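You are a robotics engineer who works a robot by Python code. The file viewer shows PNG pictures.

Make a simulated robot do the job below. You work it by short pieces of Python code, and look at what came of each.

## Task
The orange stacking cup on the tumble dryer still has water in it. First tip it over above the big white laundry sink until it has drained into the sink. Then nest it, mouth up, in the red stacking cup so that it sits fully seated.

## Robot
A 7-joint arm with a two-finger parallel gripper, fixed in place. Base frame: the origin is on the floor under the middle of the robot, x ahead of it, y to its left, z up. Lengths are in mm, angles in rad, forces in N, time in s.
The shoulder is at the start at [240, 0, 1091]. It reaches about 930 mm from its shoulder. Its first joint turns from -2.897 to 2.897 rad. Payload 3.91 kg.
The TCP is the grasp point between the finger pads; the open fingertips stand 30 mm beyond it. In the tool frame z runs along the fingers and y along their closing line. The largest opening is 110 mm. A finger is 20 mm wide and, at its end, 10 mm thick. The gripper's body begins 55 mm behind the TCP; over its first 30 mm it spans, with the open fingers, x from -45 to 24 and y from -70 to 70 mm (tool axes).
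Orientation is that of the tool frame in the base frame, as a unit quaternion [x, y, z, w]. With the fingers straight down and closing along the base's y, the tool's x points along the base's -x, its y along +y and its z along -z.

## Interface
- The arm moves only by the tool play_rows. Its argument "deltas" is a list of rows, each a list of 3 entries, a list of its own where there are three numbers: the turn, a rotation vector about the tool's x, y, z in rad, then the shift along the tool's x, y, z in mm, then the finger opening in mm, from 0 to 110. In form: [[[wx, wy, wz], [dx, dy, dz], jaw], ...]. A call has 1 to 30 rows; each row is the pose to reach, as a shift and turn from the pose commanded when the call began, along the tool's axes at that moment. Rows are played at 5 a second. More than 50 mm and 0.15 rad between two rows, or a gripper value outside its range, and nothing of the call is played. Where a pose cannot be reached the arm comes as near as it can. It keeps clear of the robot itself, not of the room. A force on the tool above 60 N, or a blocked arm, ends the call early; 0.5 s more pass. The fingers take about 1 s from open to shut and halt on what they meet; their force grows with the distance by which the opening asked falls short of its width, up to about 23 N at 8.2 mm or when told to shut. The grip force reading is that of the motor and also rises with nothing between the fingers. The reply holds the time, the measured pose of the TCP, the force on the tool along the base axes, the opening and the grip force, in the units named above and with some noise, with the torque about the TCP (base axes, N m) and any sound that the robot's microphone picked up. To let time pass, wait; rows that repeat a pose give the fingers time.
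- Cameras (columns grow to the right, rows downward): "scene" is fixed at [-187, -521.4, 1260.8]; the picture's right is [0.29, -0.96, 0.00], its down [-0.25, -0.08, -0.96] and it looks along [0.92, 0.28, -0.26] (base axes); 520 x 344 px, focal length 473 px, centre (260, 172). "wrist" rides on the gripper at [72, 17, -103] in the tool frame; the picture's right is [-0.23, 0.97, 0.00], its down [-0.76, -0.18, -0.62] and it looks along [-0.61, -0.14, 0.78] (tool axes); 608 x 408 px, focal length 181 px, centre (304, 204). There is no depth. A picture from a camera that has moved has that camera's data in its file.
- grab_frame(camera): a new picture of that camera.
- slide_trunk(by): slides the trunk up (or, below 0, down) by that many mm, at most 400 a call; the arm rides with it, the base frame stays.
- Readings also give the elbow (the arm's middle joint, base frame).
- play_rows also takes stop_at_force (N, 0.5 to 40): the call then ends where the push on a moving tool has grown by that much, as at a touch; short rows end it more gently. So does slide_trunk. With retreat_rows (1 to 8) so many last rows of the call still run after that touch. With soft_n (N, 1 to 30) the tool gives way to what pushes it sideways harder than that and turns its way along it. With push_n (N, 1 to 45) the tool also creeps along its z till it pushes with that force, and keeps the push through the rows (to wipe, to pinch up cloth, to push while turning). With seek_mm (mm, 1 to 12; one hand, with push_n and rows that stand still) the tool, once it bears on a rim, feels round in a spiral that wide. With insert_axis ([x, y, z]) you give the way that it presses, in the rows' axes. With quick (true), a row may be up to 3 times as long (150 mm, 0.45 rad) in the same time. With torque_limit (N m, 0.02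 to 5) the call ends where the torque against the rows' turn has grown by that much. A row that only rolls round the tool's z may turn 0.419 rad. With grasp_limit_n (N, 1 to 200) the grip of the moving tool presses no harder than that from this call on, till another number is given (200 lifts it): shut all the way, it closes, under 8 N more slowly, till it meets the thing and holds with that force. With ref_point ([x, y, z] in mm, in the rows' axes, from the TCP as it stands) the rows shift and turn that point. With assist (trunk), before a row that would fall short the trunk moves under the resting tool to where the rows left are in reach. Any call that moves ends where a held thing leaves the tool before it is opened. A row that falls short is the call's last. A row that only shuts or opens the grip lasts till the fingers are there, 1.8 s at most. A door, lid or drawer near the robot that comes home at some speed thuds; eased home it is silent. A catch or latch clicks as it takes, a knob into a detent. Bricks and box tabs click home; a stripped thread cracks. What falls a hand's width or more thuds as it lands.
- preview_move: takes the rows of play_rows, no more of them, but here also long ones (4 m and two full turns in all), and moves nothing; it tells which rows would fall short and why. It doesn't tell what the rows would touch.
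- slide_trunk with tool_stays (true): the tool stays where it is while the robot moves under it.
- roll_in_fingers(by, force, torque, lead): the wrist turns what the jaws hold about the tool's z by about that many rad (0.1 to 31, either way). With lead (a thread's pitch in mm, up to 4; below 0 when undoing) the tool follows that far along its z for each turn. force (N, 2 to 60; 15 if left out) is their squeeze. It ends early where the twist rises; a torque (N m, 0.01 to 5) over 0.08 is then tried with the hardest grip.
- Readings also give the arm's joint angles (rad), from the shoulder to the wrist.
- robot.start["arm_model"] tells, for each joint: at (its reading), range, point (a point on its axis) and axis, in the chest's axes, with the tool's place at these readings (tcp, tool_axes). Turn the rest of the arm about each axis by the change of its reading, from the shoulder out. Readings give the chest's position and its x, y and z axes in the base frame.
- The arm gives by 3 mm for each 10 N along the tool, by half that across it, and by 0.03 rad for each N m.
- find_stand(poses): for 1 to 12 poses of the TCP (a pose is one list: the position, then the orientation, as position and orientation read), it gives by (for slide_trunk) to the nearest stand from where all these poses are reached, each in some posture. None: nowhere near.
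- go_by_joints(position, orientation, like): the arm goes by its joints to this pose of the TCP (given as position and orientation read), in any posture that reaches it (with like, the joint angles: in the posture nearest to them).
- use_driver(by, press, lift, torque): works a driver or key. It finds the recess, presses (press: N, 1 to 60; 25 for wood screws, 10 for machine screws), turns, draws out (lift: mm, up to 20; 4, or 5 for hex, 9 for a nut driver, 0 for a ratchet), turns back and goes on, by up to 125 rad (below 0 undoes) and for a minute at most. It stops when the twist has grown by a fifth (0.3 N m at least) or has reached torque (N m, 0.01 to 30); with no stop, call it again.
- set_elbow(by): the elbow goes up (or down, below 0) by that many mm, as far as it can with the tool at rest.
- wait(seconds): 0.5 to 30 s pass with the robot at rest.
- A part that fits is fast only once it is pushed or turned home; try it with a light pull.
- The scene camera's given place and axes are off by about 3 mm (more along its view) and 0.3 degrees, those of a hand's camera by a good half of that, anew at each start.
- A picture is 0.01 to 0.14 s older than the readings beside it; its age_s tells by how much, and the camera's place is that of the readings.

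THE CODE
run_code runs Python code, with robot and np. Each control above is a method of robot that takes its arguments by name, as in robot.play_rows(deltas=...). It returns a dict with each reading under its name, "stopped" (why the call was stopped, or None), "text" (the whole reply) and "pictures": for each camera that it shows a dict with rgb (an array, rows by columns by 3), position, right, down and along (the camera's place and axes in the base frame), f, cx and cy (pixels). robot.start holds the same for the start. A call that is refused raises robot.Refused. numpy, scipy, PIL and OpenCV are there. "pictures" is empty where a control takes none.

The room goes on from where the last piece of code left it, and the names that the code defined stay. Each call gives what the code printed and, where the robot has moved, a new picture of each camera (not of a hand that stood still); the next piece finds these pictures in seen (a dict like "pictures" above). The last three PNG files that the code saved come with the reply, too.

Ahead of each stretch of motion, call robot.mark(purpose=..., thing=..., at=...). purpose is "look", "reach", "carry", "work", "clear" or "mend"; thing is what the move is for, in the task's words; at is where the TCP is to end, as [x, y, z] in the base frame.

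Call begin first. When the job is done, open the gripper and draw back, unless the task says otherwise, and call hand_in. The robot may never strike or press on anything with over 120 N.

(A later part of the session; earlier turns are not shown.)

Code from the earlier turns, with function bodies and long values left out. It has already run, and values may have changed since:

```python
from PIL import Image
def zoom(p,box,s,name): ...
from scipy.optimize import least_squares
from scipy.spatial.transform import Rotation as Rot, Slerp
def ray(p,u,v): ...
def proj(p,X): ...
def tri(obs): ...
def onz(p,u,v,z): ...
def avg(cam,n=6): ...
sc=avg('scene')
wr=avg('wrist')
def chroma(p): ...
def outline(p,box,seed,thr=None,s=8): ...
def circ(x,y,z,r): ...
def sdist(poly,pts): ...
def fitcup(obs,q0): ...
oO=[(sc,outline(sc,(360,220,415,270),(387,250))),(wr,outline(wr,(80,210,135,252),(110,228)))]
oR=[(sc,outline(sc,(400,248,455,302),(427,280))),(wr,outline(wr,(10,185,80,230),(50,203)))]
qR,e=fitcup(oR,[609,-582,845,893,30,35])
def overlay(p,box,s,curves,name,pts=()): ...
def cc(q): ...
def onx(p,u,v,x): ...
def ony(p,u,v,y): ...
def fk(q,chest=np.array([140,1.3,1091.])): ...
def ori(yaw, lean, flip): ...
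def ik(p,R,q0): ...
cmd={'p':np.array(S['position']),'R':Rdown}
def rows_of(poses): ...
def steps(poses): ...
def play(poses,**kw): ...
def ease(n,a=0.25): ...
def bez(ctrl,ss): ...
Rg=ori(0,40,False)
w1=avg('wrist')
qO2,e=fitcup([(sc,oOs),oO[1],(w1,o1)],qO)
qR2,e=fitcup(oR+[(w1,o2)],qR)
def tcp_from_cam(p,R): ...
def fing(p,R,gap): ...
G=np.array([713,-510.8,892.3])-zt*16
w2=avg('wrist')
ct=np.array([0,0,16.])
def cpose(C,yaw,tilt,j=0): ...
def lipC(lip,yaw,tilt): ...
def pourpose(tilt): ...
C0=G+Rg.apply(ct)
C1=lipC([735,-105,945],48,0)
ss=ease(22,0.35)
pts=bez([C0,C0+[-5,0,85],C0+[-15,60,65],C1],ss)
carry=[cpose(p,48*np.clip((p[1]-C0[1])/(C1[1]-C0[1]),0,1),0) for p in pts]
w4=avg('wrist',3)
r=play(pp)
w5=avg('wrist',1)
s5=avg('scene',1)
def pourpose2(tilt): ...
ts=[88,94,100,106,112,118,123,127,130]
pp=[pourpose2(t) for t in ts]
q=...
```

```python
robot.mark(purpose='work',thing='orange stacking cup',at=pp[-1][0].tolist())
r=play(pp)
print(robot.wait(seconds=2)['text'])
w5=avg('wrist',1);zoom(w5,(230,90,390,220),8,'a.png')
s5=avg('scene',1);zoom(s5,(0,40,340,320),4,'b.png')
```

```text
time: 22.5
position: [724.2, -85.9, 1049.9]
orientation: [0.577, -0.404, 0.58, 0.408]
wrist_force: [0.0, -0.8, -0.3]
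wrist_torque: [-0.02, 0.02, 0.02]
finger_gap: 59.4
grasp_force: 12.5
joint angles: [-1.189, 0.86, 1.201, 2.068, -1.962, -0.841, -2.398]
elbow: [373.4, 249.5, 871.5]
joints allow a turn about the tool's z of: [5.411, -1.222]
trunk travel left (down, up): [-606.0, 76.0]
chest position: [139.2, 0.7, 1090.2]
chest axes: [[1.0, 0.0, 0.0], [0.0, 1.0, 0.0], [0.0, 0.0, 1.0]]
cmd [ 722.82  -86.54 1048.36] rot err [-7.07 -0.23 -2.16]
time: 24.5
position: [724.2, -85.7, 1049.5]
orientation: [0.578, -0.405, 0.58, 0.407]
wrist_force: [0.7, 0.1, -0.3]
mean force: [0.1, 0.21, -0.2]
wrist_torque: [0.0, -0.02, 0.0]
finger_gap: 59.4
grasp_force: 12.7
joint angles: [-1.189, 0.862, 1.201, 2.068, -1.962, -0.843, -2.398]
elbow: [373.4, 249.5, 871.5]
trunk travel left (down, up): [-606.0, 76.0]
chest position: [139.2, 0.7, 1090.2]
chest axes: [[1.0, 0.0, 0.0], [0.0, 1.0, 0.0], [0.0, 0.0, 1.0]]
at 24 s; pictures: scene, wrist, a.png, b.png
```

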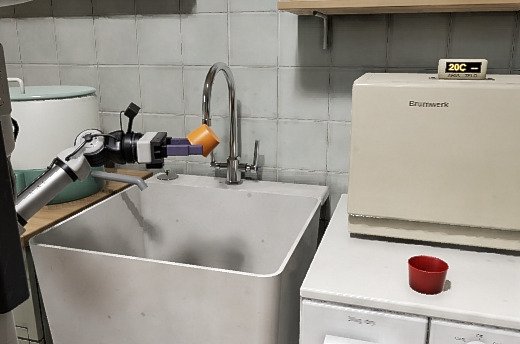

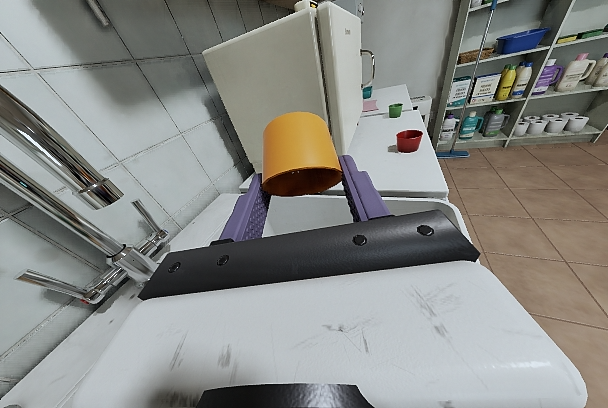

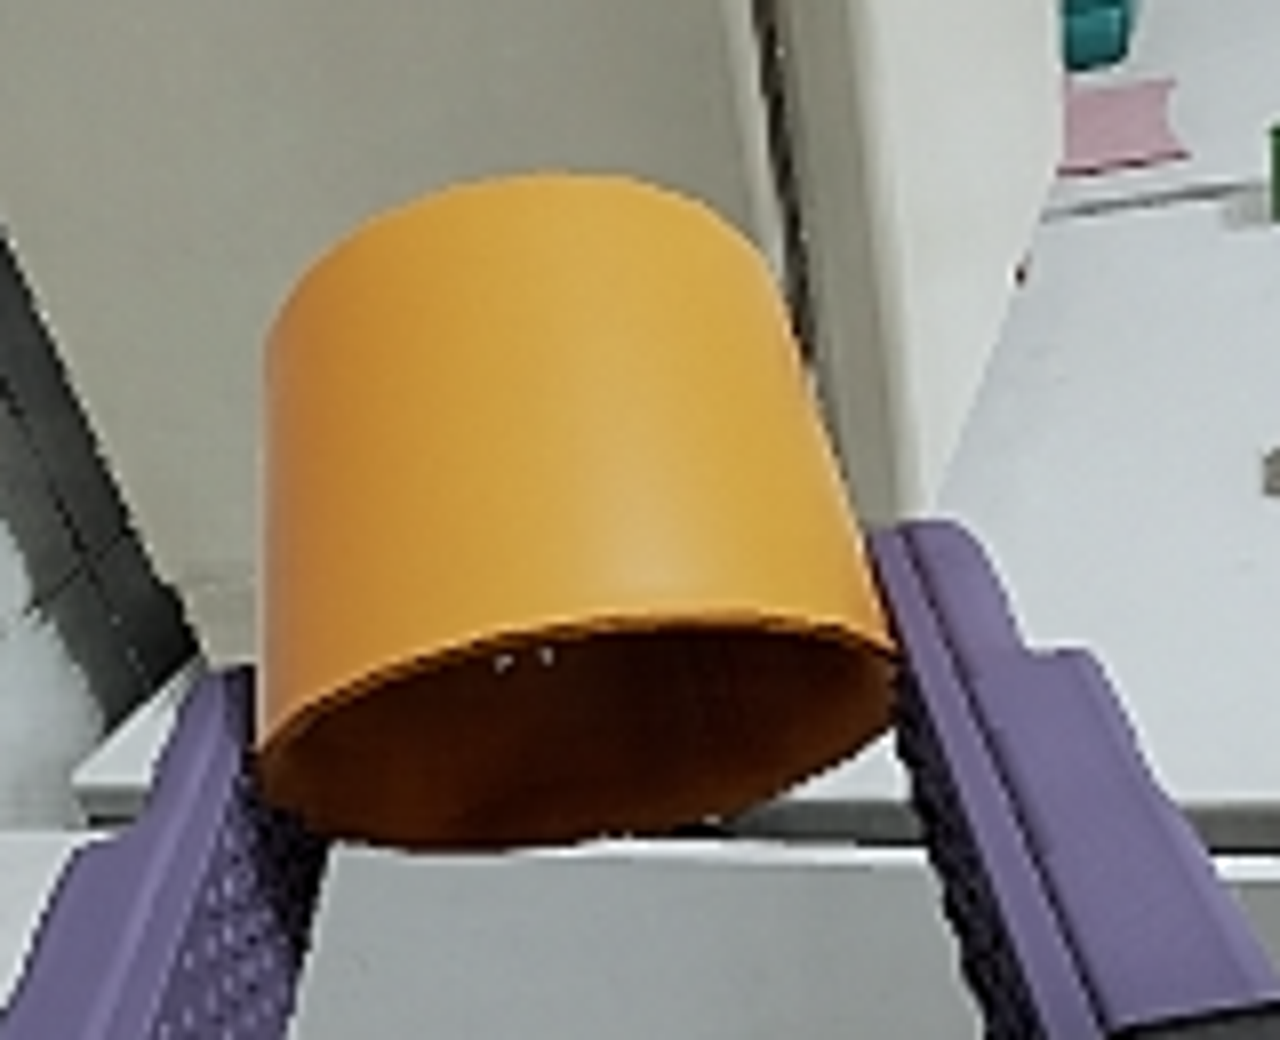

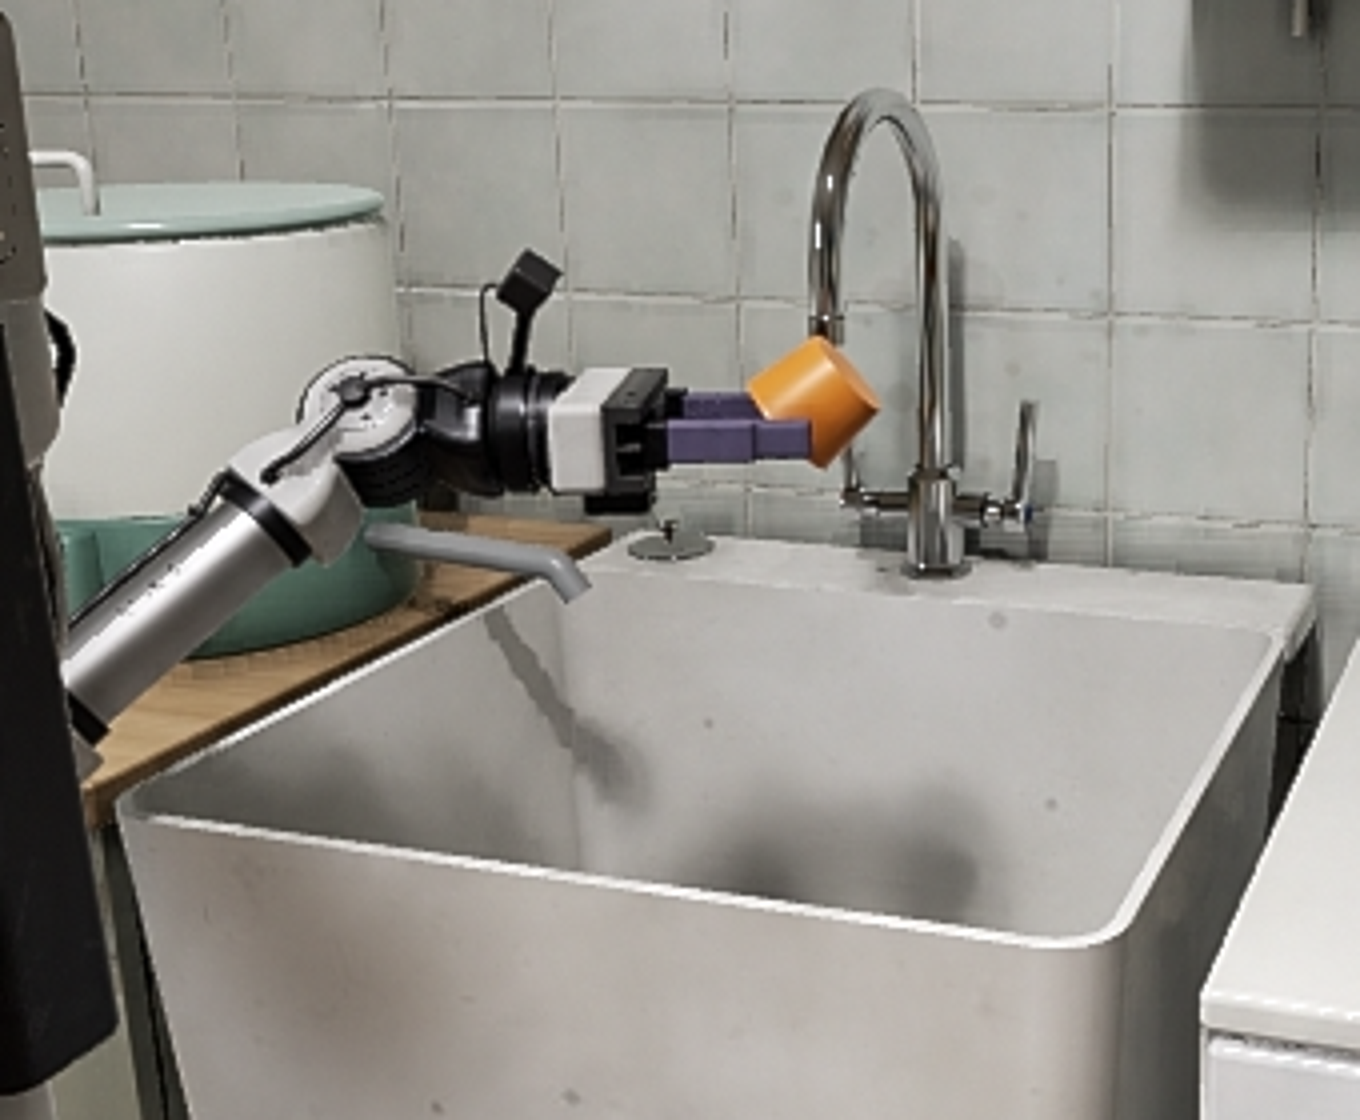

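```python
Cs=cmd['p']+cmd['R'].apply(ct)
Cr=np.array([609.8,-581.8,949.])
n=30;tt=np.arange(1,n+1)/n
ss=ease(n,0.42)
pts=bez([Cs,[680,-250,1030],Cr+[0,0,75],Cr],ss)
sr=np.r_[ease(25,0.16),np.ones(5)]
sl=Slerp([0,1],Rot.concatenate([cmd['R'],Rg]))
back=[(p-sl(s).apply(ct),sl(s),0) for p,s in zip(pts,sr)]
print(steps(back))
q=np.array(r['joint angles'])
for p,R,j in back:
    q,e=ik(p,R,q);pt=fk(q)[2]
    up=(R*Rg.inv()).apply([0,0,1])
    print(p.round(),round(np.degrees(np.arccos(up[2].clip(-1,1)))),q,pt[3].round(),pt[5].round(),(p+R.apply([72,17,-103])).round())
print(robot.preview_move(deltas=rows_of(back))['text'])
```

```text
(np.float64(31.00104970553634), 0.1262812823466432)
[ 723.  -87. 1048.] 130 [-1.19  0.87  1.21  2.07 -1.96 -0.85 -2.39] [377. 251. 867.] [ 653.  106. 1050.] [ 671.    3. 1121.]
[ 722.  -89. 1048.] 128 [-1.18  0.88  1.2   2.06 -1.96 -0.86 -2.37] [381. 253. 873.] [ 656.  104. 1055.] [ 671.   -0. 1123.]
[ 721.  -94. 1049.] 125 [-1.15  0.92  1.19  2.05 -1.95 -0.9  -2.33] [389. 257. 882.] [ 660.  101. 1064.] [ 669.   -8. 1126.]
[ 720. -100. 1049.] 121 [-1.13  0.96  1.18  2.04 -1.94 -0.94 -2.28] [400. 261. 897.] [ 665.   95. 1078.] [ 666.  -19. 1131.]
[ 717. -109. 1049.] 116 [-1.1   1.02  1.17  2.04 -1.93 -0.97 -2.23] [413. 265. 914.] [ 669.   85. 1094.] [ 661.  -34. 1135.]
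[ 714. -122. 1049.] 110 [-1.06  1.08  1.17  2.04 -1.9  -1.   -2.2 ] [426. 268. 932.] [ 671.   69. 1109.] [ 655.  -52. 1138.]
[ 710. -137. 1049.] 105 [-1.02  1.13  1.18  2.05 -1.86 -1.02 -2.18] [441. 268. 951.] [ 671.   50. 1125.] [ 648.  -73. 1140.]
[ 705. -155. 1049.] 99 [-0.98  1.2   1.18  2.06 -1.82 -1.04 -2.16] [457. 265. 972.] [ 669.   25. 1139.] [ 640.  -98. 1141.]
[ 700. -176. 1048.] 92 [-0.93  1.26  1.19  2.07 -1.77 -1.05 -2.16] [474. 259. 994.] [ 664.   -4. 1153.] [ 631. -125. 1141.]
[ 694. -200. 1047.] 86 [-0.87  1.33  1.21  2.08 -1.71 -1.07 -2.17] [ 493.  249. 1018.] [ 658.  -37. 1166.] [ 620. -154. 1140.]
[ 687. -226. 1046.] 80 [-0.8   1.4   1.22  2.08 -1.66 -1.08 -2.19] [ 514.  233. 1043.] [ 650.  -74. 1178.] [ 609. -186. 1138.]
[ 680. -254. 1045.] 73 [-0.71  1.48  1.25  2.07 -1.6  -1.11 -2.21] [ 534.  211. 1069.] [ 640. -113. 1188.] [ 598. -219. 1135.]
[ 672. -284. 1043.] 67 [-0.62  1.55  1.27  2.06 -1.55 -1.14 -2.24] [ 553.  183. 1096.] [ 629. -155. 1197.] [ 586. -254. 1131.]
[ 665. -314. 1041.] 60 [-0.52  1.63  1.3   2.03 -1.51 -1.17 -2.25] [ 568.  150. 1121.] [ 616. -199. 1203.] [ 574. -288. 1125.]
[ 657. -344. 1039.] 54 [-0.41  1.69  1.34  1.99 -1.47 -1.22 -2.25] [ 580.  113. 1144.] [ 602. -242. 1208.] [ 562. -322. 1119.]
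[ 650. -373. 1036.] 47 [-0.3   1.76  1.38  1.94 -1.44 -1.26 -2.24] [ 587.   72. 1164.] [ 588. -286. 1210.] [ 550. -355. 1111.]
[ 643. -403. 1032.] 40 [-0.18  1.81  1.43  1.87 -1.42 -1.31 -2.22] [ 589.   30. 1180.] [ 572. -330. 1210.] [ 539. -387. 1103.]
[ 635. -433. 1028.] 34 [-0.06  1.85  1.49  1.8  -1.4  -1.37 -2.18] [ 587.  -14. 1192.] [ 555. -374. 1207.] [ 527. -418. 1093.]
[ 629. -461. 1023.] 27 [ 0.06  1.88  1.55  1.71 -1.38 -1.42 -2.13] [ 580.  -56. 1200.] [ 539. -415. 1202.] [ 517. -448. 1082.]
[ 622. -487. 1018.] 20 [ 0.18  1.89  1.61  1.63 -1.35 -1.47 -2.07] [ 570.  -96. 1204.] [ 522. -454. 1194.] [ 507. -474. 1070.]
[ 616. -511. 1012.] 13 [ 0.3   1.9   1.68  1.54 -1.33 -1.52 -2.  ] [ 556. -132. 1205.] [ 506. -490. 1183.] [ 499. -497. 1058.]
[ 611. -531. 1005.] 7 [ 0.4   1.9   1.74  1.46 -1.3  -1.56 -1.93] [ 542. -164. 1202.] [ 491. -520. 1171.] [ 492. -516. 1045.]
[ 607. -548.  998.] 3 [ 0.48  1.89  1.79  1.38 -1.27 -1.58 -1.88] [ 529. -188. 1197.] [ 480. -544. 1158.] [ 486. -532. 1033.]
[ 604. -562.  990.] 1 [ 0.54  1.87  1.82  1.32 -1.26 -1.59 -1.85] [ 520. -205. 1190.] [ 473. -561. 1148.] [ 483. -545. 1023.]
[ 602. -572.  982.] 0 [ 0.57  1.86  1.83  1.28 -1.25 -1.59 -1.84] [ 514. -216. 1184.] [ 470. -572. 1139.] [ 480. -555. 1015.]
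[ 600. -578.  975.] 0 [ 0.59  1.84  1.84  1.26 -1.24 -1.58 -1.84] [ 511. -222. 1179.] [ 469. -578. 1132.] [ 479. -561. 1008.]
[ 600. -581.  969.] 0 [ 0.6   1.83  1.85  1.25 -1.23 -1.57 -1.84] [ 510. -225. 1175.] [ 468. -581. 1126.] [ 478. -564. 1001.]
[ 600. -582.  964.] 0 [ 0.6   1.83  1.85  1.24 -1.23 -1.57 -1.84] [ 509. -226. 1172.] [ 468. -582. 1121.] [ 478. -565.  997.]
[ 600. -582.  962.] 0 [ 0.6   1.82  1.85  1.24 -1.23 -1.57 -1.85] [ 510. -226. 1171.] [ 468. -582. 1119.] [ 478. -565.  995.]
[ 600. -582.  961.] 0 [ 0.6   1.82  1.86  1.24 -1.23 -1.57 -1.85] [ 510. -226. 1171.] [ 468. -582. 1118.] [ 478. -565.  994.]
every row is in reach
at 24 s; pictures: scene, wrist
```

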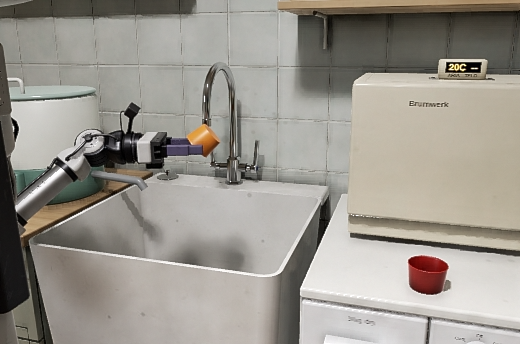

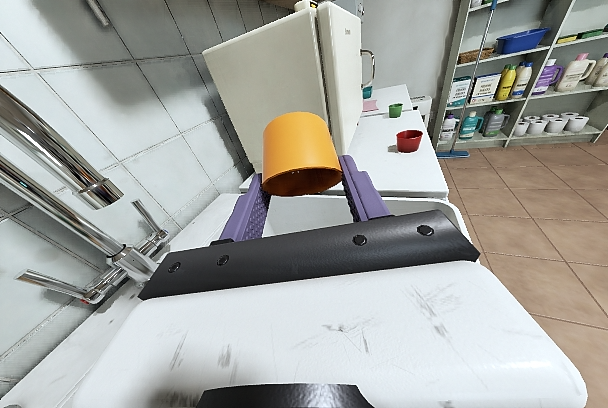

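```python
robot.mark(purpose='carry',thing='orange stacking cup',at=(back[-1][0]-[0,0,36]).tolist())
r=play(back)
w6=avg('wrist');s6=avg('scene')
Rm=Rot.from_quat(r['orientation']);print(tcp_from_cam(w6,Rm))
overlay(w6,(220,30,390,220),6,cc(qR2),'a.png')
overlay(s6,(380,190,480,305),9,cc(qR),'b.png')
```

```text
time: 30.6
position: [601.3, -582.8, 963.0]
orientation: [0.0, 0.94, -0.001, 0.342]
wrist_force: [0.5, 0.6, -0.3]
wrist_torque: [-0.01, 0.02, 0.01]
finger_gap: 59.4
grasp_force: 11.9
joint angles: [0.599, 1.829, 1.862, 1.253, -1.232, -1.559, -1.85]
elbow: [512.0, -224.6, 1173.9]
joints allow a turn about the tool's z of: [4.887, -1.222]
trunk travel left (down, up): [-606.0, 76.0]
chest position: [141.3, -0.8, 1091.9]
chest axes: [[1.0, -0.0001, 0.0], [0.0001, 1.0, -0.0001], [0.0, 0.0001, 1.0]]
cmd [ 599.52 -581.8   961.26] rot err [-1.88  0.25 -0.68]
[ 600.84 -580.94  961.58]
at 31 s; pictures: scene, wrist, a.png, b.png
```

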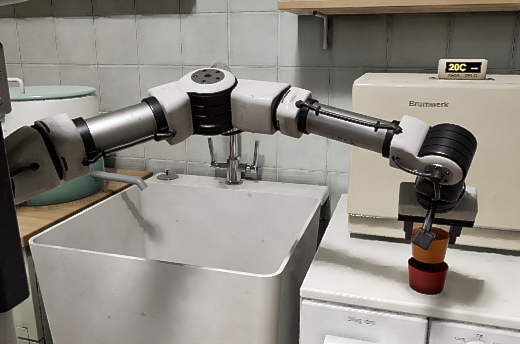

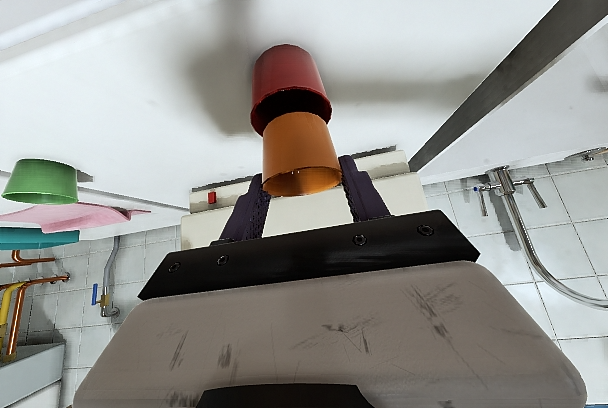

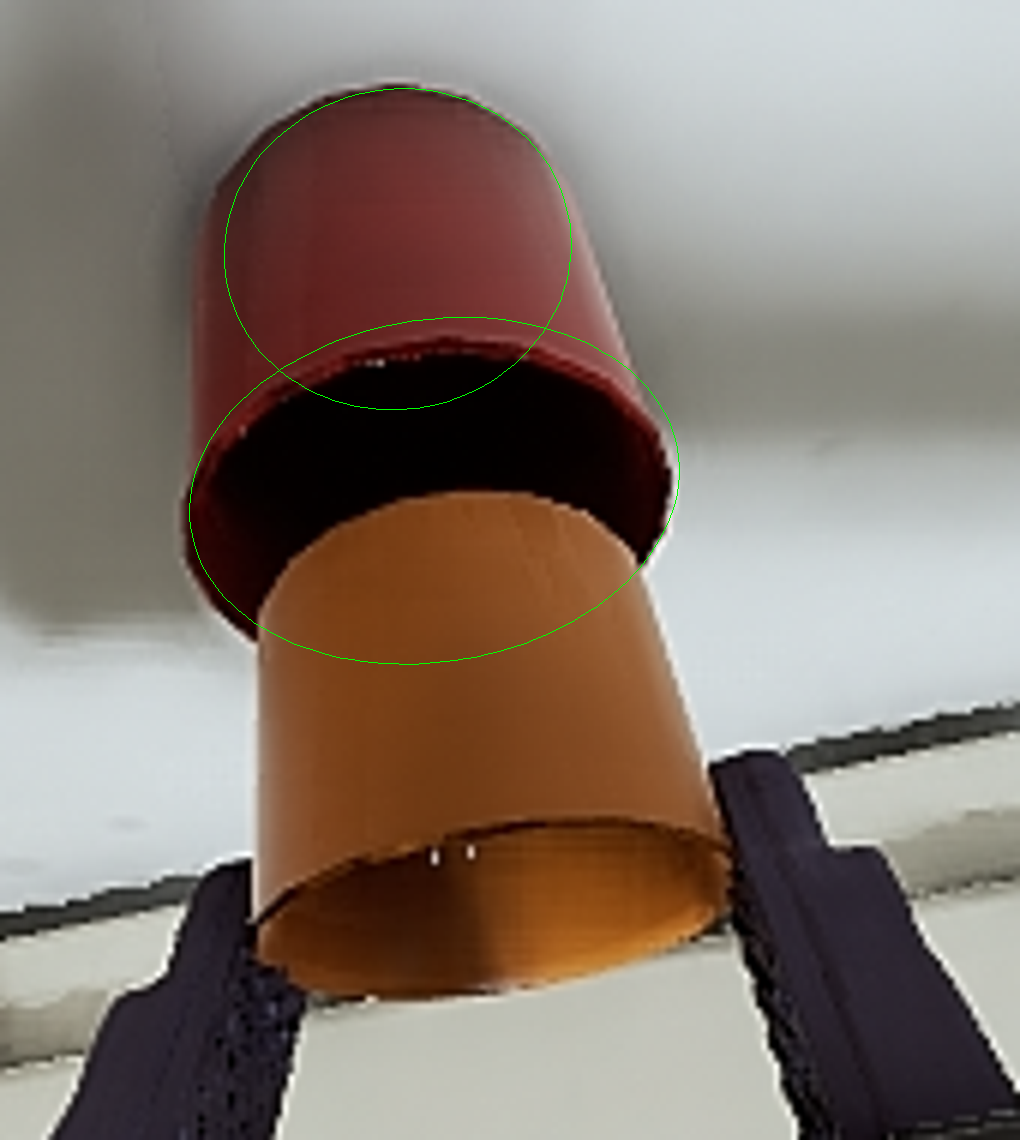

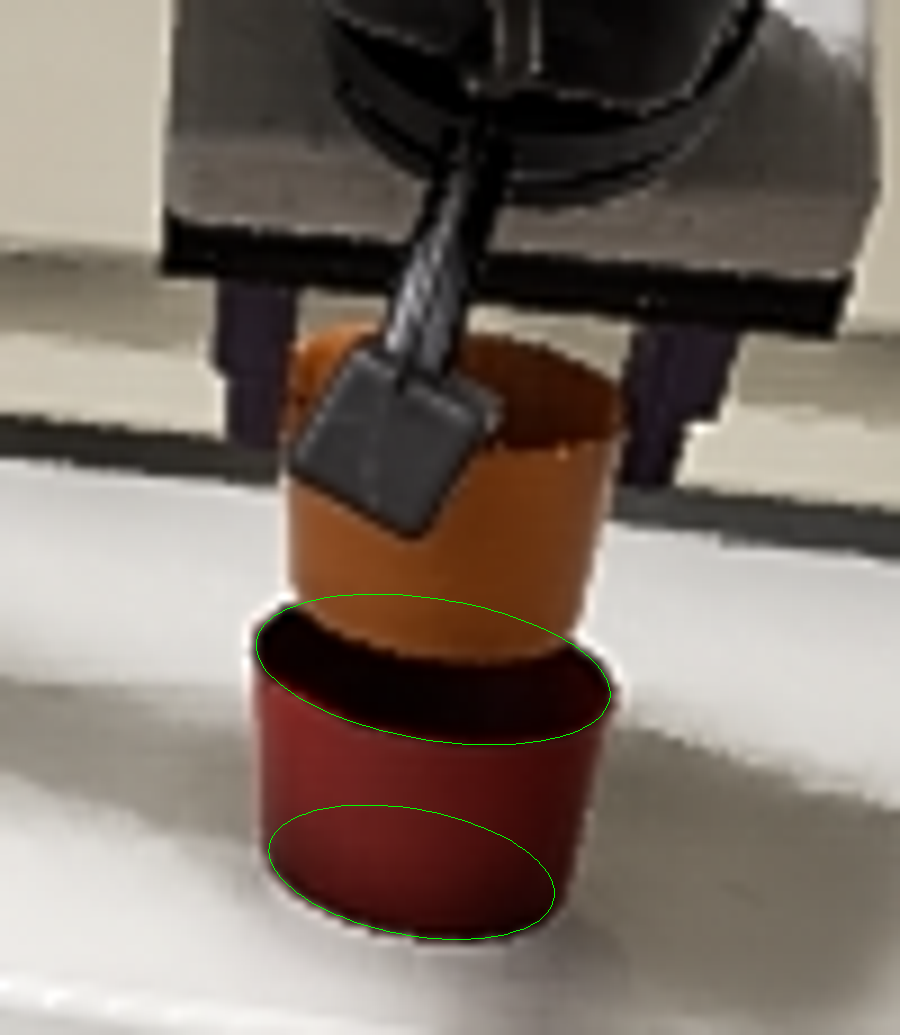

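```python
from scipy.ndimage import map_coordinates
def hp(box,s,l): return np.array(l,float)/s+box
def snap(p,X,pts,w=1.5):
    uv=proj(p,X);g=p['rgb'].astype(float)@[0.3,0.59,0.11];out=[]
    for a in pts:
        i=np.argmin(np.linalg.norm(uv-a,axis=1));t=uv[(i+1)%len(uv)]-uv[i-1];nn=np.array([t[1],-t[0]])/np.linalg.norm(t)
        d=np.linspace(-w,w,31);f=lambda d:map_coordinates(g,[(a[1]+d*nn[1])-.5,(a[0]+d*nn[0])-.5],order=3)
        gr=np.abs(f(d+.5)-f(d-.5));k=np.argmax(gr)
        out.append(a+nn*d[k] if gr[k]>15 and 0<k<30 else a)
    return np.array(out)
O=[]  # view, cup, ring(0 bottom,1 rim), pts
def add(v,p,cup,ring,pts):
    X={'O':cc(qO2),'R':cc(qR)}[cup][ring];O.append((v,cup,ring,snap(p,X,pts)))
V={'w1':w1,'w2':w2,'w6':w6,'sc':sc,'wr':wr}
add('w6',w6,'R',1,hp((220,30),6,[(185,520),(190,570),(215,610),(245,634),(648,560),(665,525),(673,475),(660,425)]))
O.append(('w6','R',1,hp((220,30),6,[(440,337),(520,342),(300,373),(230,425)])))
add('w6',w6,'R',0,hp((220,30),6,[(215,192),(250,145),(290,110),(340,90),(400,84),(460,93),(510,120),(545,160)]))
add('w1',w1,'R',1,hp((50,0),7,[(165,310),(120,410),(150,525),(245,645),(380,750),(540,835),(730,905),(900,928),(1060,912),(1170,850),(1203,765),(600,268)]))
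O.append(('w1','R',1,hp((50,0),7,[(300,248),(420,238),(800,350),(1000,465)])))
add('w1',w1,'R',0,hp((50,0),7,[(880,15),(950,75),(1020,155),(1060,215)]))
add('w1',w1,'O',1,hp((260,85),10,[(168,700),(260,790),(350,800),(450,790),(550,768),(650,725),(742,615),(700,550)]))
O.append(('w1','O',1,hp((260,85),10,[(300,548),(400,513),(500,502),(600,505)])))
add('w1',w1,'O',0,hp((260,85),10,[(185,275),(240,210),(330,165),(420,150),(510,160),(580,195),(612,245)]))
add('w2',w2,'O',0,hp((180,70),5,[(425,295),(460,255),(520,222),(590,205),(660,212),(710,238),(730,268)]))
add('w2',w2,'O',1,hp((180,70),5,[(430,608),(480,626),(550,630),(620,622),(700,603),(770,572),(815,540),(820,515)]))
O.append(('w2','O',1,hp((180,70),5,[(500,513),(580,488),(680,478),(760,485)])))
for v,p,o,cup,q in(('sc',sc,oO[0][1],'O',qO2),('wr',wr,oO[1][1],'O',qO2),('sc',sc,oR[0][1],'R',qR),('wr',wr,oR[1][1],'R',qR)):
    for ring in(0,1):
        d=np.abs(sdist(proj(p,cc(q)[ring]),o));add(v,p,cup,ring,o[d<0.6][::8])
o=outline(w2,(0,0,170,190),(60,130),0.45);o=o[(o[:,1]>152)&(o[:,0]>5)][::25];add('w2',w2,'R',1,o)
names=list(V)
def pert(p,dt,dr):
    q=dict(p);A=np.stack([p['right'],p['down'],p['along']],1);B=A@Rot.from_rotvec(dr).as_matrix()
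    q['position']=p['position']+A@dt;q['right'],q['down'],q['along']=B.T;return q
def cams(x):
    out={}
    for i,nm in enumerate(names):
        e=x[17+6*i:23+6*i]
        if nm=='sc': out[nm]=pert(V[nm],e[:3]*3,e[3:]*0.005)
        else: out[nm]=pert(V[nm],e[:3]*1.0+x[11:14]*1.7,e[3:]*0.003+x[14:17]*0.003)
    return out
def ringres(p,x,y,z,rr,pts):
    out=[]
    for u,v in pts:
        f=lambda u,v:np.hypot(*(onz(p,u,v,z)[:2]-[x,y]))-rr
        a=f(u,v);out.append(a/np.hypot(f(u+.01,v)-a,f(u,v+.01)-a)*.01)
    return out
def res(x):
    C=cams(x);out=[]
    for v,cup,ring,pts in O:
        c=x[1:6] if cup=='O' else x[6:11]
        out+=ringres(C[v],c[0],c[1],x[0]+ring*c[2],c[3+ring],pts)
    return np.r_[np.array(out)/0.35,x[11:]]
x0=np.r_[850,713,-510.5,43,25.4,30.5,610,-582,44,27.5,33,np.zeros(36)]
sol=least_squares(res,x0,loss='soft_l1');x=sol.x
print('table',x[0],'O',x[1:6],'R',x[6:11],'rms',np.sqrt(np.mean(sol.fun**2)));print(x[11:].reshape(-1,6))
C=cams(x)
ob=hp((220,30),6,[(262,608),(285,567),(340,527),(400,502),(470,490),(540,496),(600,522),(632,556)])
orim=hp((220,30),6,[(253,925),(270,965),(330,992),(400,1000),(500,990),(600,965),(690,928),(728,895),(730,860),(350,855),(450,825),(560,812),(660,820)])
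s2_=least_squares(lambda y:np.r_[ringres(C['w6'],y[0],y[1],y[2],x[4],ob),ringres(C['w6'],y[0],y[1],y[2]+x[3],x[5],orim)],[610,-582,907])
print('orange base now',s2_.x,np.sqrt(np.mean(s2_.fun**2)))
qOn=[*s2_.x,s2_.x[2]+x[3],x[4],x[5]];qRn=[x[6],x[7],x[0],x[0]+x[8],x[9],x[10]]
overlay(C['w6'],(220,30,390,220),6,cc(qOn)+cc(qRn),'a.png')
scc=dict(C['sc']);scc['rgb']=s6['rgb']
overlay(scc,(380,190,480,305),9,cc(qOn)+cc(qRn),'b.png')
```

```text
table 849.4155875063506 O [ 714.15 -511.16   43.44   25.85   31.23] R [ 612.25 -582.61   43.11   27.91   33.59] rms 1.1063681665296525
[[-0.24 -0.05  0.15  0.25  0.49 -0.19]
 [-0.29  0.69  0.91 -0.08  0.71 -0.39]
 [-0.07 -0.3  -0.61  1.18 -0.35 -0.52]
 [ 0.38 -0.39  0.06  0.33  0.22  0.49]
 [-0.59  0.08 -0.23  0.14  0.53  0.24]
 [-0.14  0.05 -0.14 -1.16 -0.01  0.19]]
orange base now [ 612.99 -581.85  905.28] 0.5412313513156072
at 31 s; pictures: a.png, b.png
```

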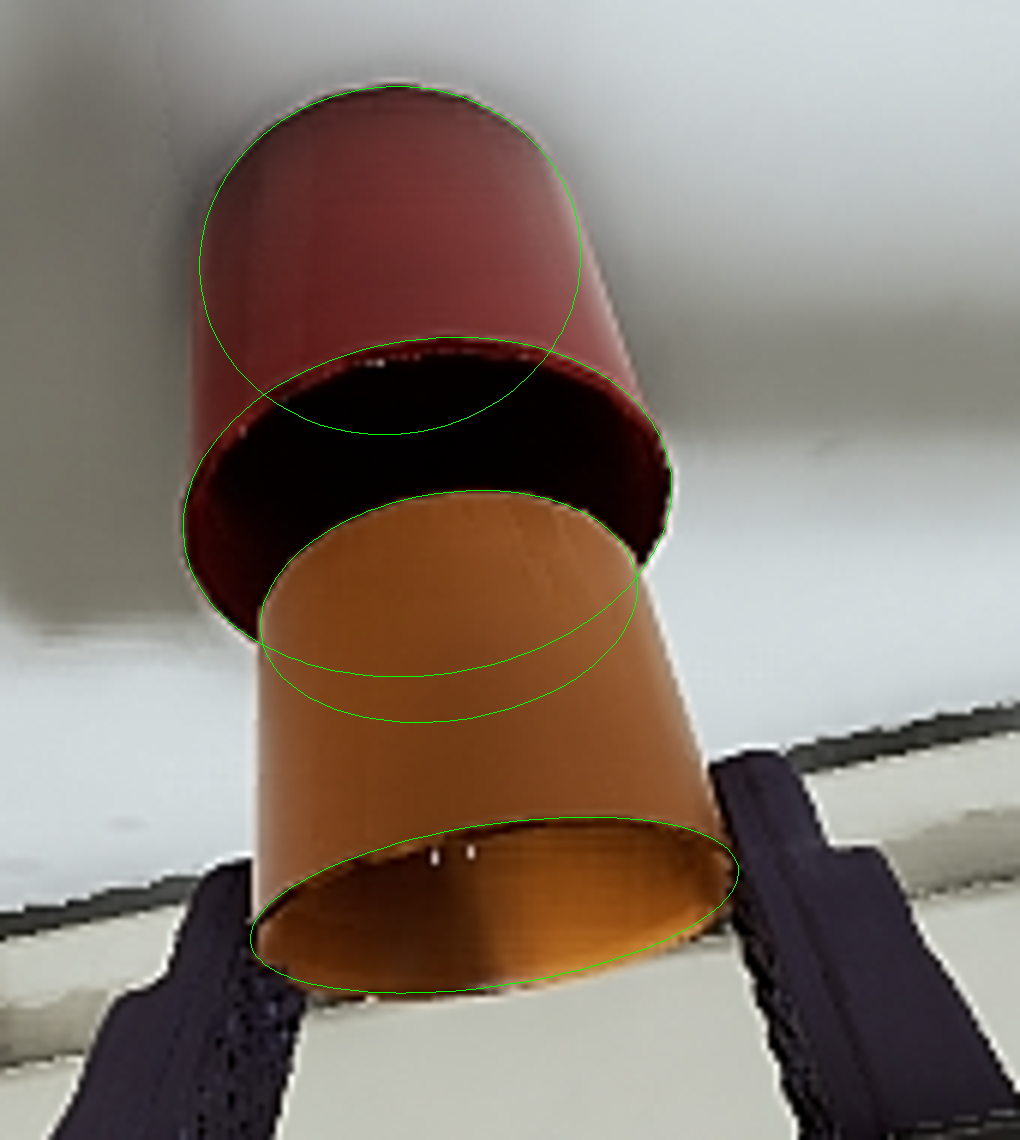

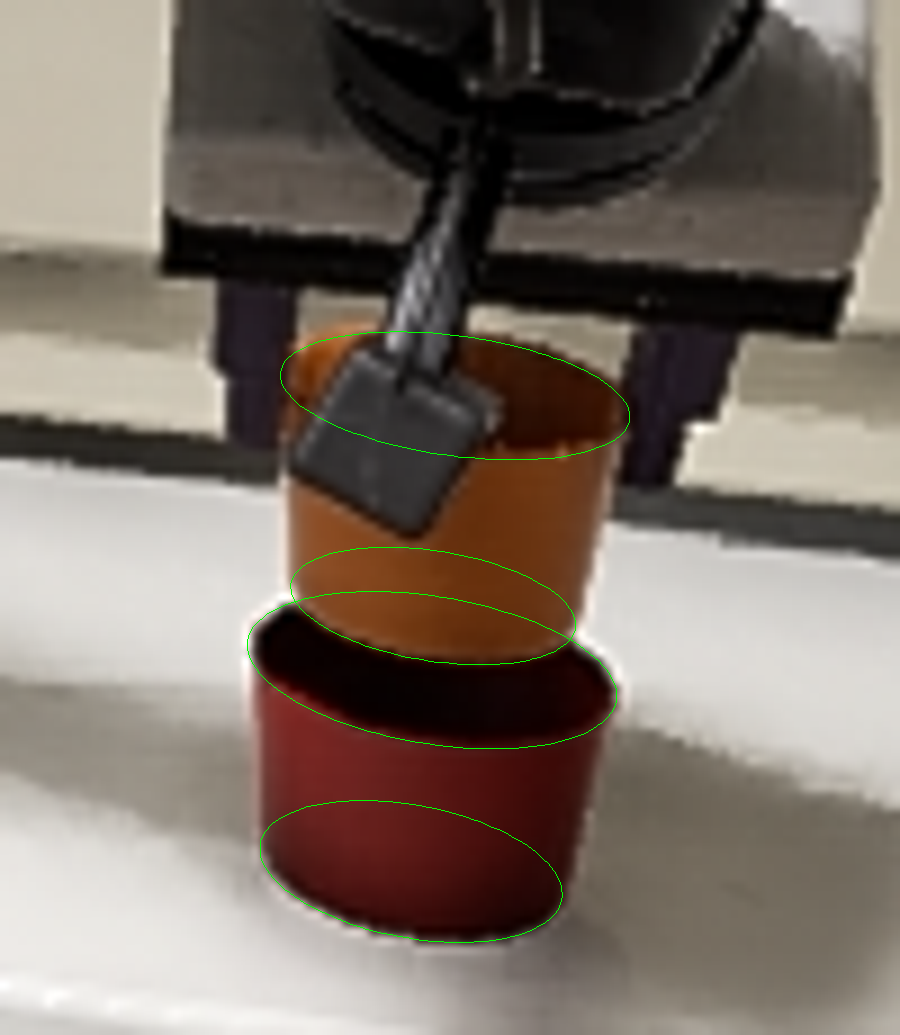

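```python
p0=cmd['p'].copy();d=np.array([-0.7,-0.7,-37.5])
robot.mark(purpose='carry',thing='orange stacking cup',at=(p0+d).tolist())
r=play([(p0+d*[min(1,3*s),min(1,3*s),s],Rg,0) for s in ease(10,0.2)],stop_at_force=3)
w7=avg('wrist',3);s7=avg('scene',3)
zoom(w7,(220,60,390,220),7,'a.png');zoom(s7,(380,200,480,305),9,'b.png')
```

```text
time: 33.2
position: [600.0, -581.5, 927.2]
orientation: [0.0, 0.94, -0.001, 0.342]
wrist_force: [-0.2, 0.9, -0.8]
wrist_torque: [0.01, -0.02, -0.01]
finger_gap: 59.4
grasp_force: 12.4
joint angles: [0.609, 1.792, 1.901, 1.253, -1.211, -1.524, -1.885]
elbow: [514.3, -229.7, 1157.6]
joints allow a turn about the tool's z of: [4.887, -2.094]
trunk travel left (down, up): [-606.0, 77.0]
chest position: [139.8, 0.1, 1091.0]
chest axes: [[1.0, 0.0, 0.0001], [0.0, 1.0, 0.0], [-0.0001, 0.0, 1.0]]
stopped in row 10: the force on the tool changed by as much as was asked; the commanded pose now lies on the row's line, as far along as the tool got
cmd [ 600.  -581.5  927.2] rot err [0. 0. 0.]
at 33 s; pictures: scene, wrist, a.png, b.png
```

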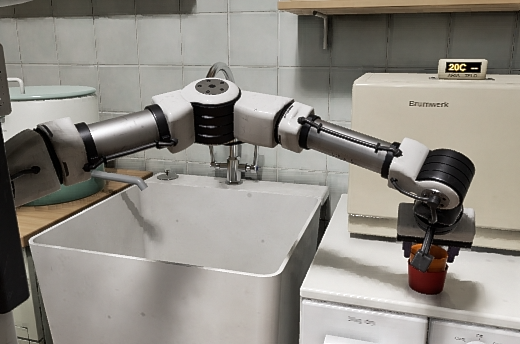

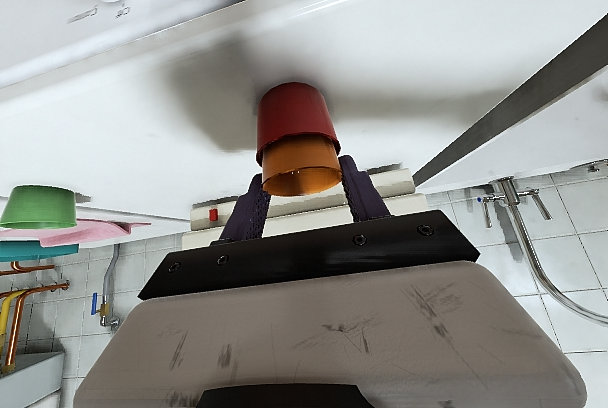

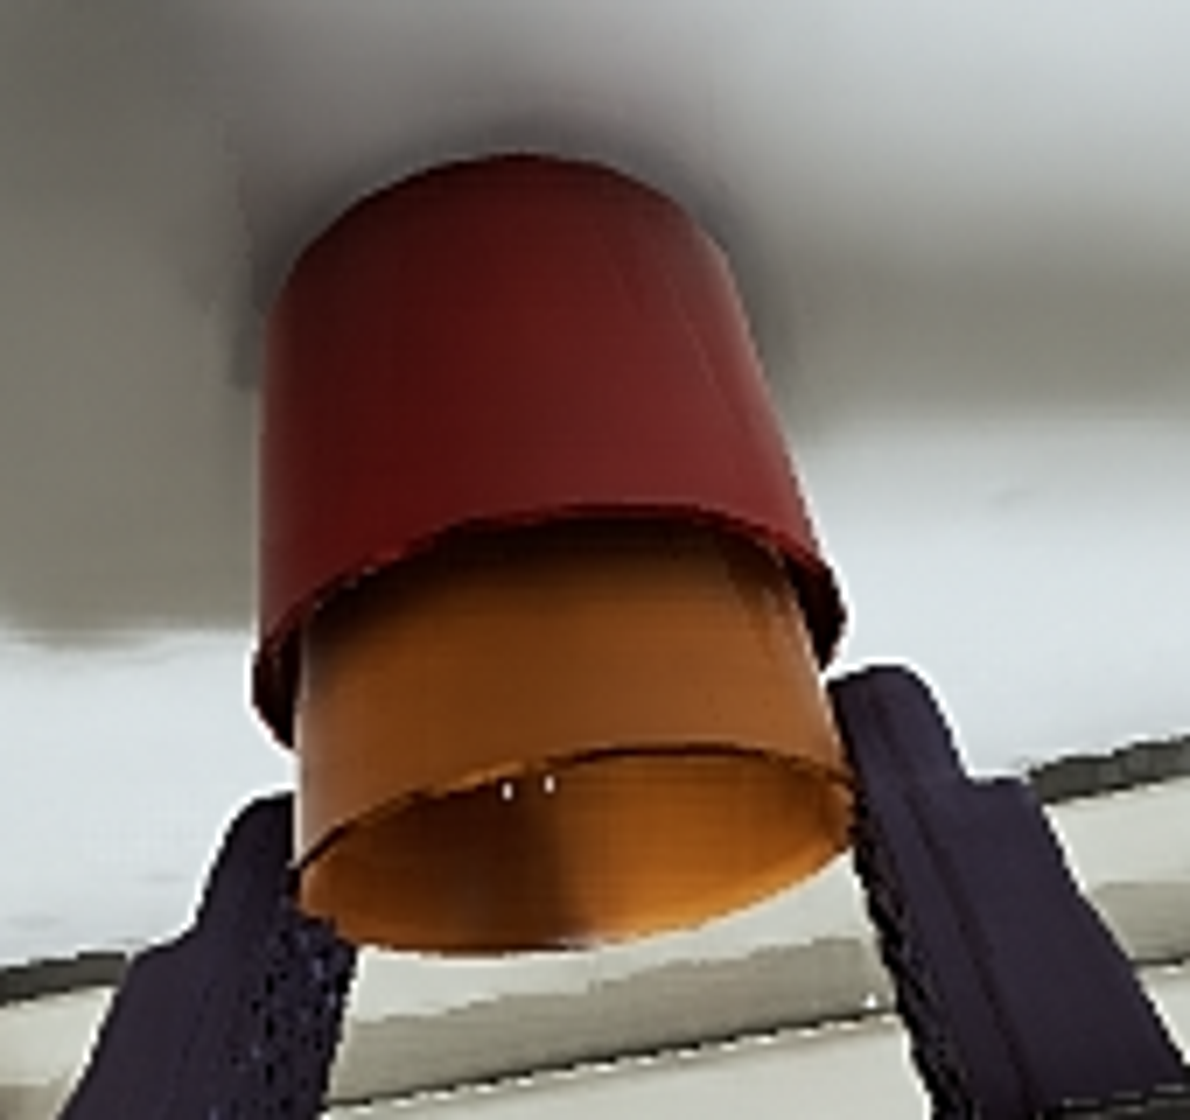

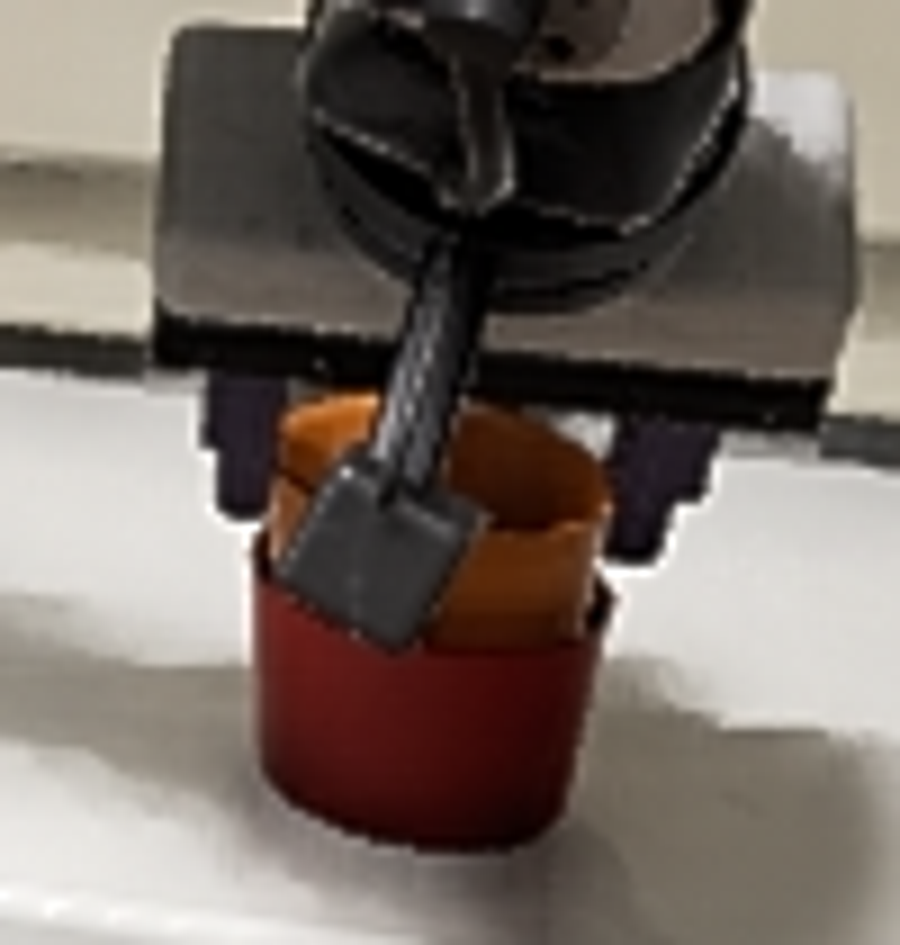

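```python
cmd['R']=Rg
p0=cmd['p'].copy();p1=p0+[0,-0.4,-4]
robot.mark(purpose='carry',thing='orange stacking cup',at=p1.tolist())
r=play([((p0+p1)/2,Rg,0),(p1,Rg,0)])
robot.mark(purpose='clear',thing='orange stacking cup',at=p1.tolist())
r=play([(p1,Rg,80)])
w8=avg('wrist',3);s8=avg('scene',3)
zoom(w8,(220,60,390,220),7,'a.png');zoom(s8,(380,200,480,305),9,'b.png')
```

```text
time: 33.8
position: [599.9, -581.5, 926.7]
orientation: [-0.001, 0.939, -0.002, 0.344]
wrist_force: [-0.1, 1.4, 6.9]
wrist_torque: [0.01, -0.03, 0.04]
finger_gap: 59.4
grasp_force: 12.3
joint angles: [0.609, 1.789, 1.901, 1.253, -1.206, -1.525, -1.888]
elbow: [507.9, -229.4, 1158.1]
joints allow a turn about the tool's z of: [4.887, -2.094]
trunk travel left (down, up): [-606.0, 77.0]
chest position: [139.4, 0.5, 1091.2]
chest axes: [[1.0, 0.0, 0.0005], [0.0, 1.0, -0.0005], [-0.0005, 0.0005, 1.0]]
cmd [ 600.  -581.9  923.2] rot err [-4.44 -4.19  0.51]
time: 35.5
position: [599.6, -581.5, 926.8]
orientation: [0.0, 0.939, -0.002, 0.344]
wrist_force: [0.9, 0.2, 0.5]
mean force: [0.11, -0.21, -0.08]
wrist_torque: [0.0, -0.01, 0.0]
finger_gap: 80.1
grasp_force: 0.0
joint angles: [0.607, 1.789, 1.899, 1.257, -1.206, -1.527, -1.89]
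elbow: [509.9, -229.8, 1158.8]
joints allow a turn about the tool's z of: [4.887, -2.094]
trunk travel left (down, up): [-605.0, 77.0]
chest position: [139.8, 0.1, 1091.0]
chest axes: [[1.0, 0.0, 0.0], [0.0, 1.0, 0.0], [0.0, 0.0, 1.0]]
cmd [ 600.  -581.9  923.2] rot err [-3.76 -4.19 -1.37]
at 35 s; pictures: scene, wrist, a.png, b.png
```

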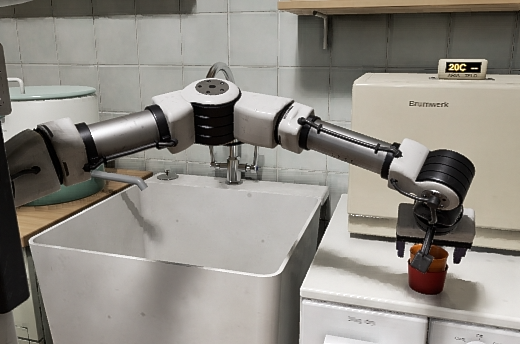

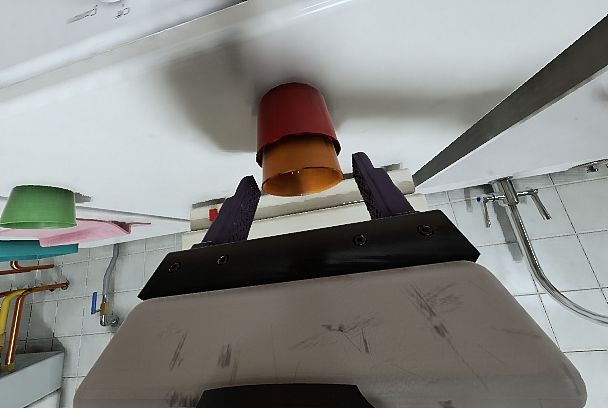

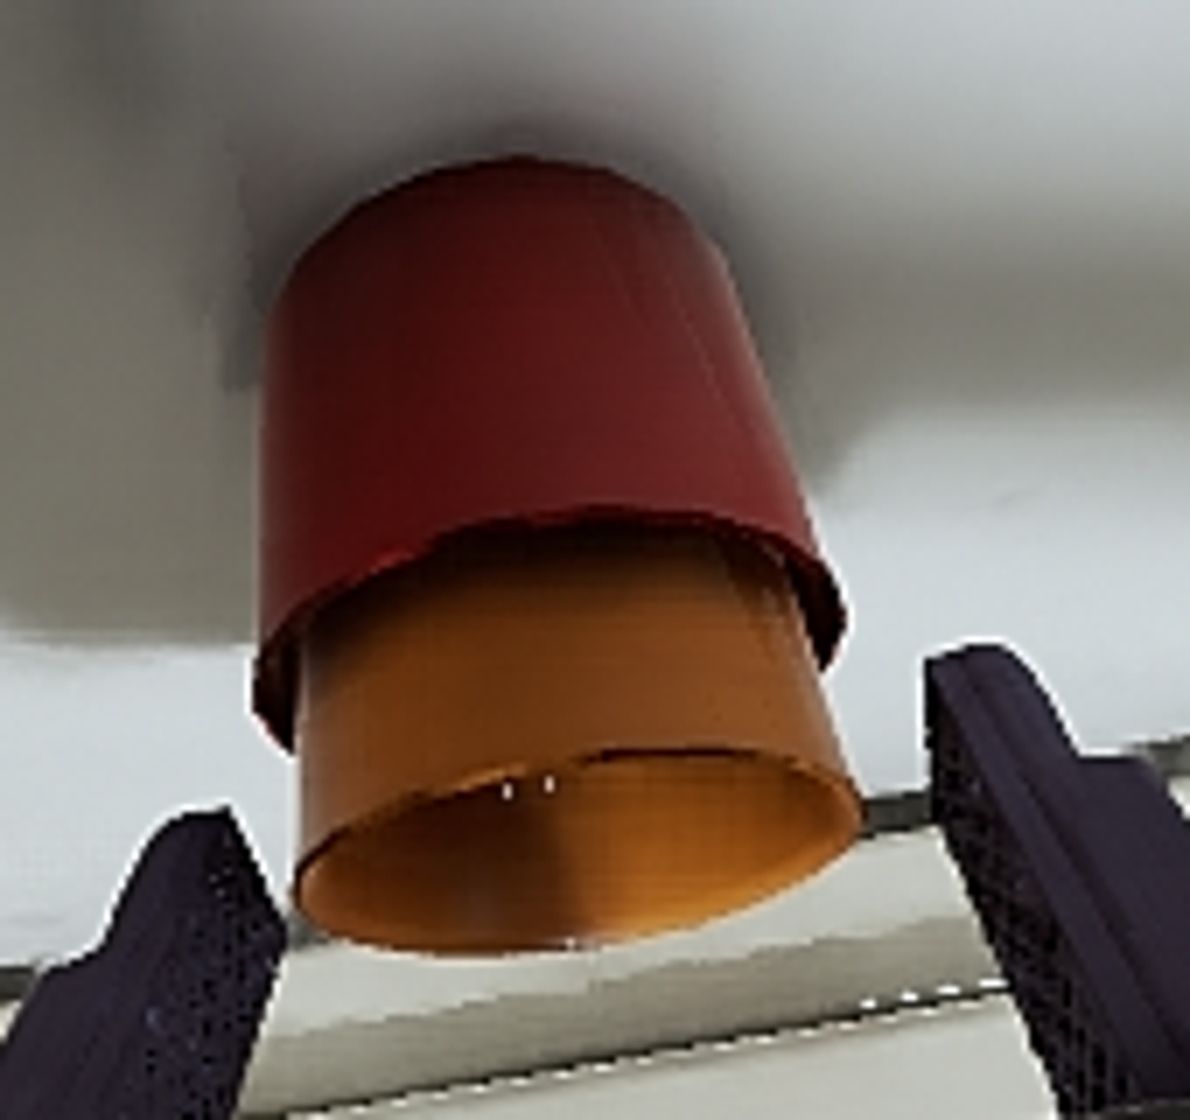

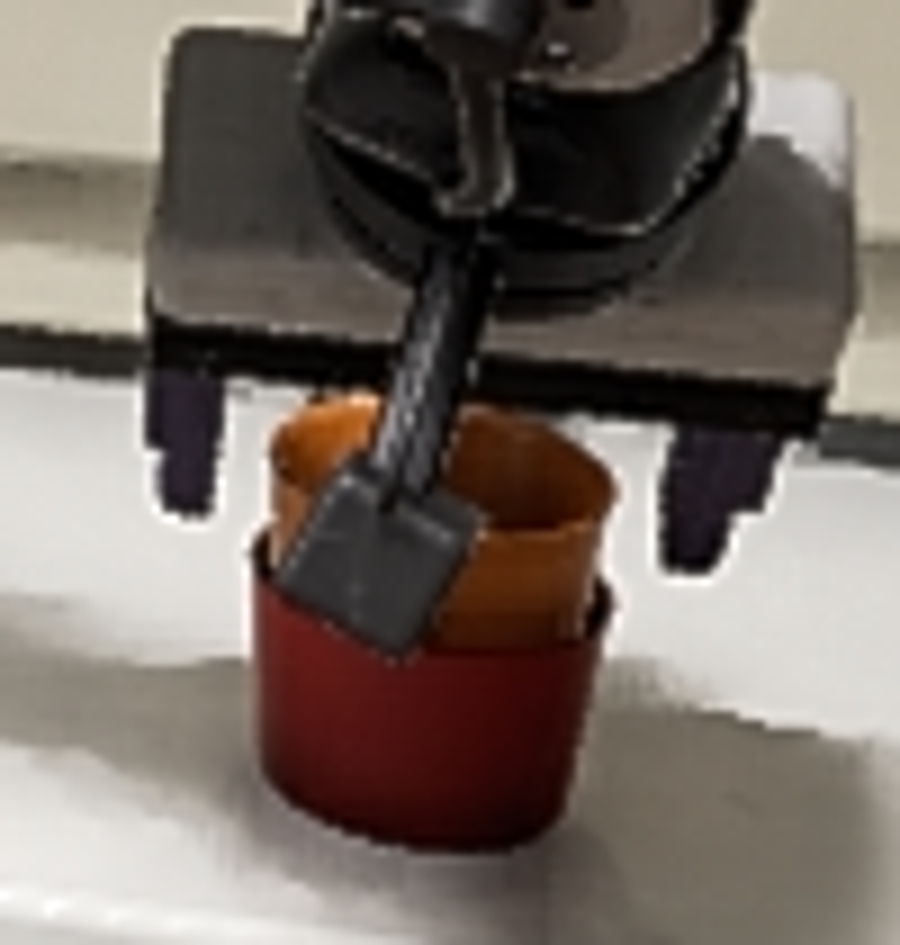

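```python
def enh(p,box,s,name,lo,hi,ch=0):
    a=p['rgb'][box[1]:box[3],box[0]:box[2]].astype(float)
    a=a@[0.3,0.59,0.11]
    a=np.clip((a-lo)/(hi-lo),0,1)*255
    Image.fromarray(a.astype(np.uint8)).resize((a.shape[1]*s,a.shape[0]*s),Image.BICUBIC).save(name)
enh(w1,(50,0,240,145),7,'a.png',10,60)
cv=[circ(x[6],x[7],x[0]+h,x[9]-1.3+4.2*h/43) for h in(1.5,21)]
overlay(C['w1'],(50,0,240,145),7,cv,'b.png')
enh(w2,(0,0,170,190),6,'c.png',10,70)
```

```text
at 35 s; pictures: a.png, b.png, c.png
```

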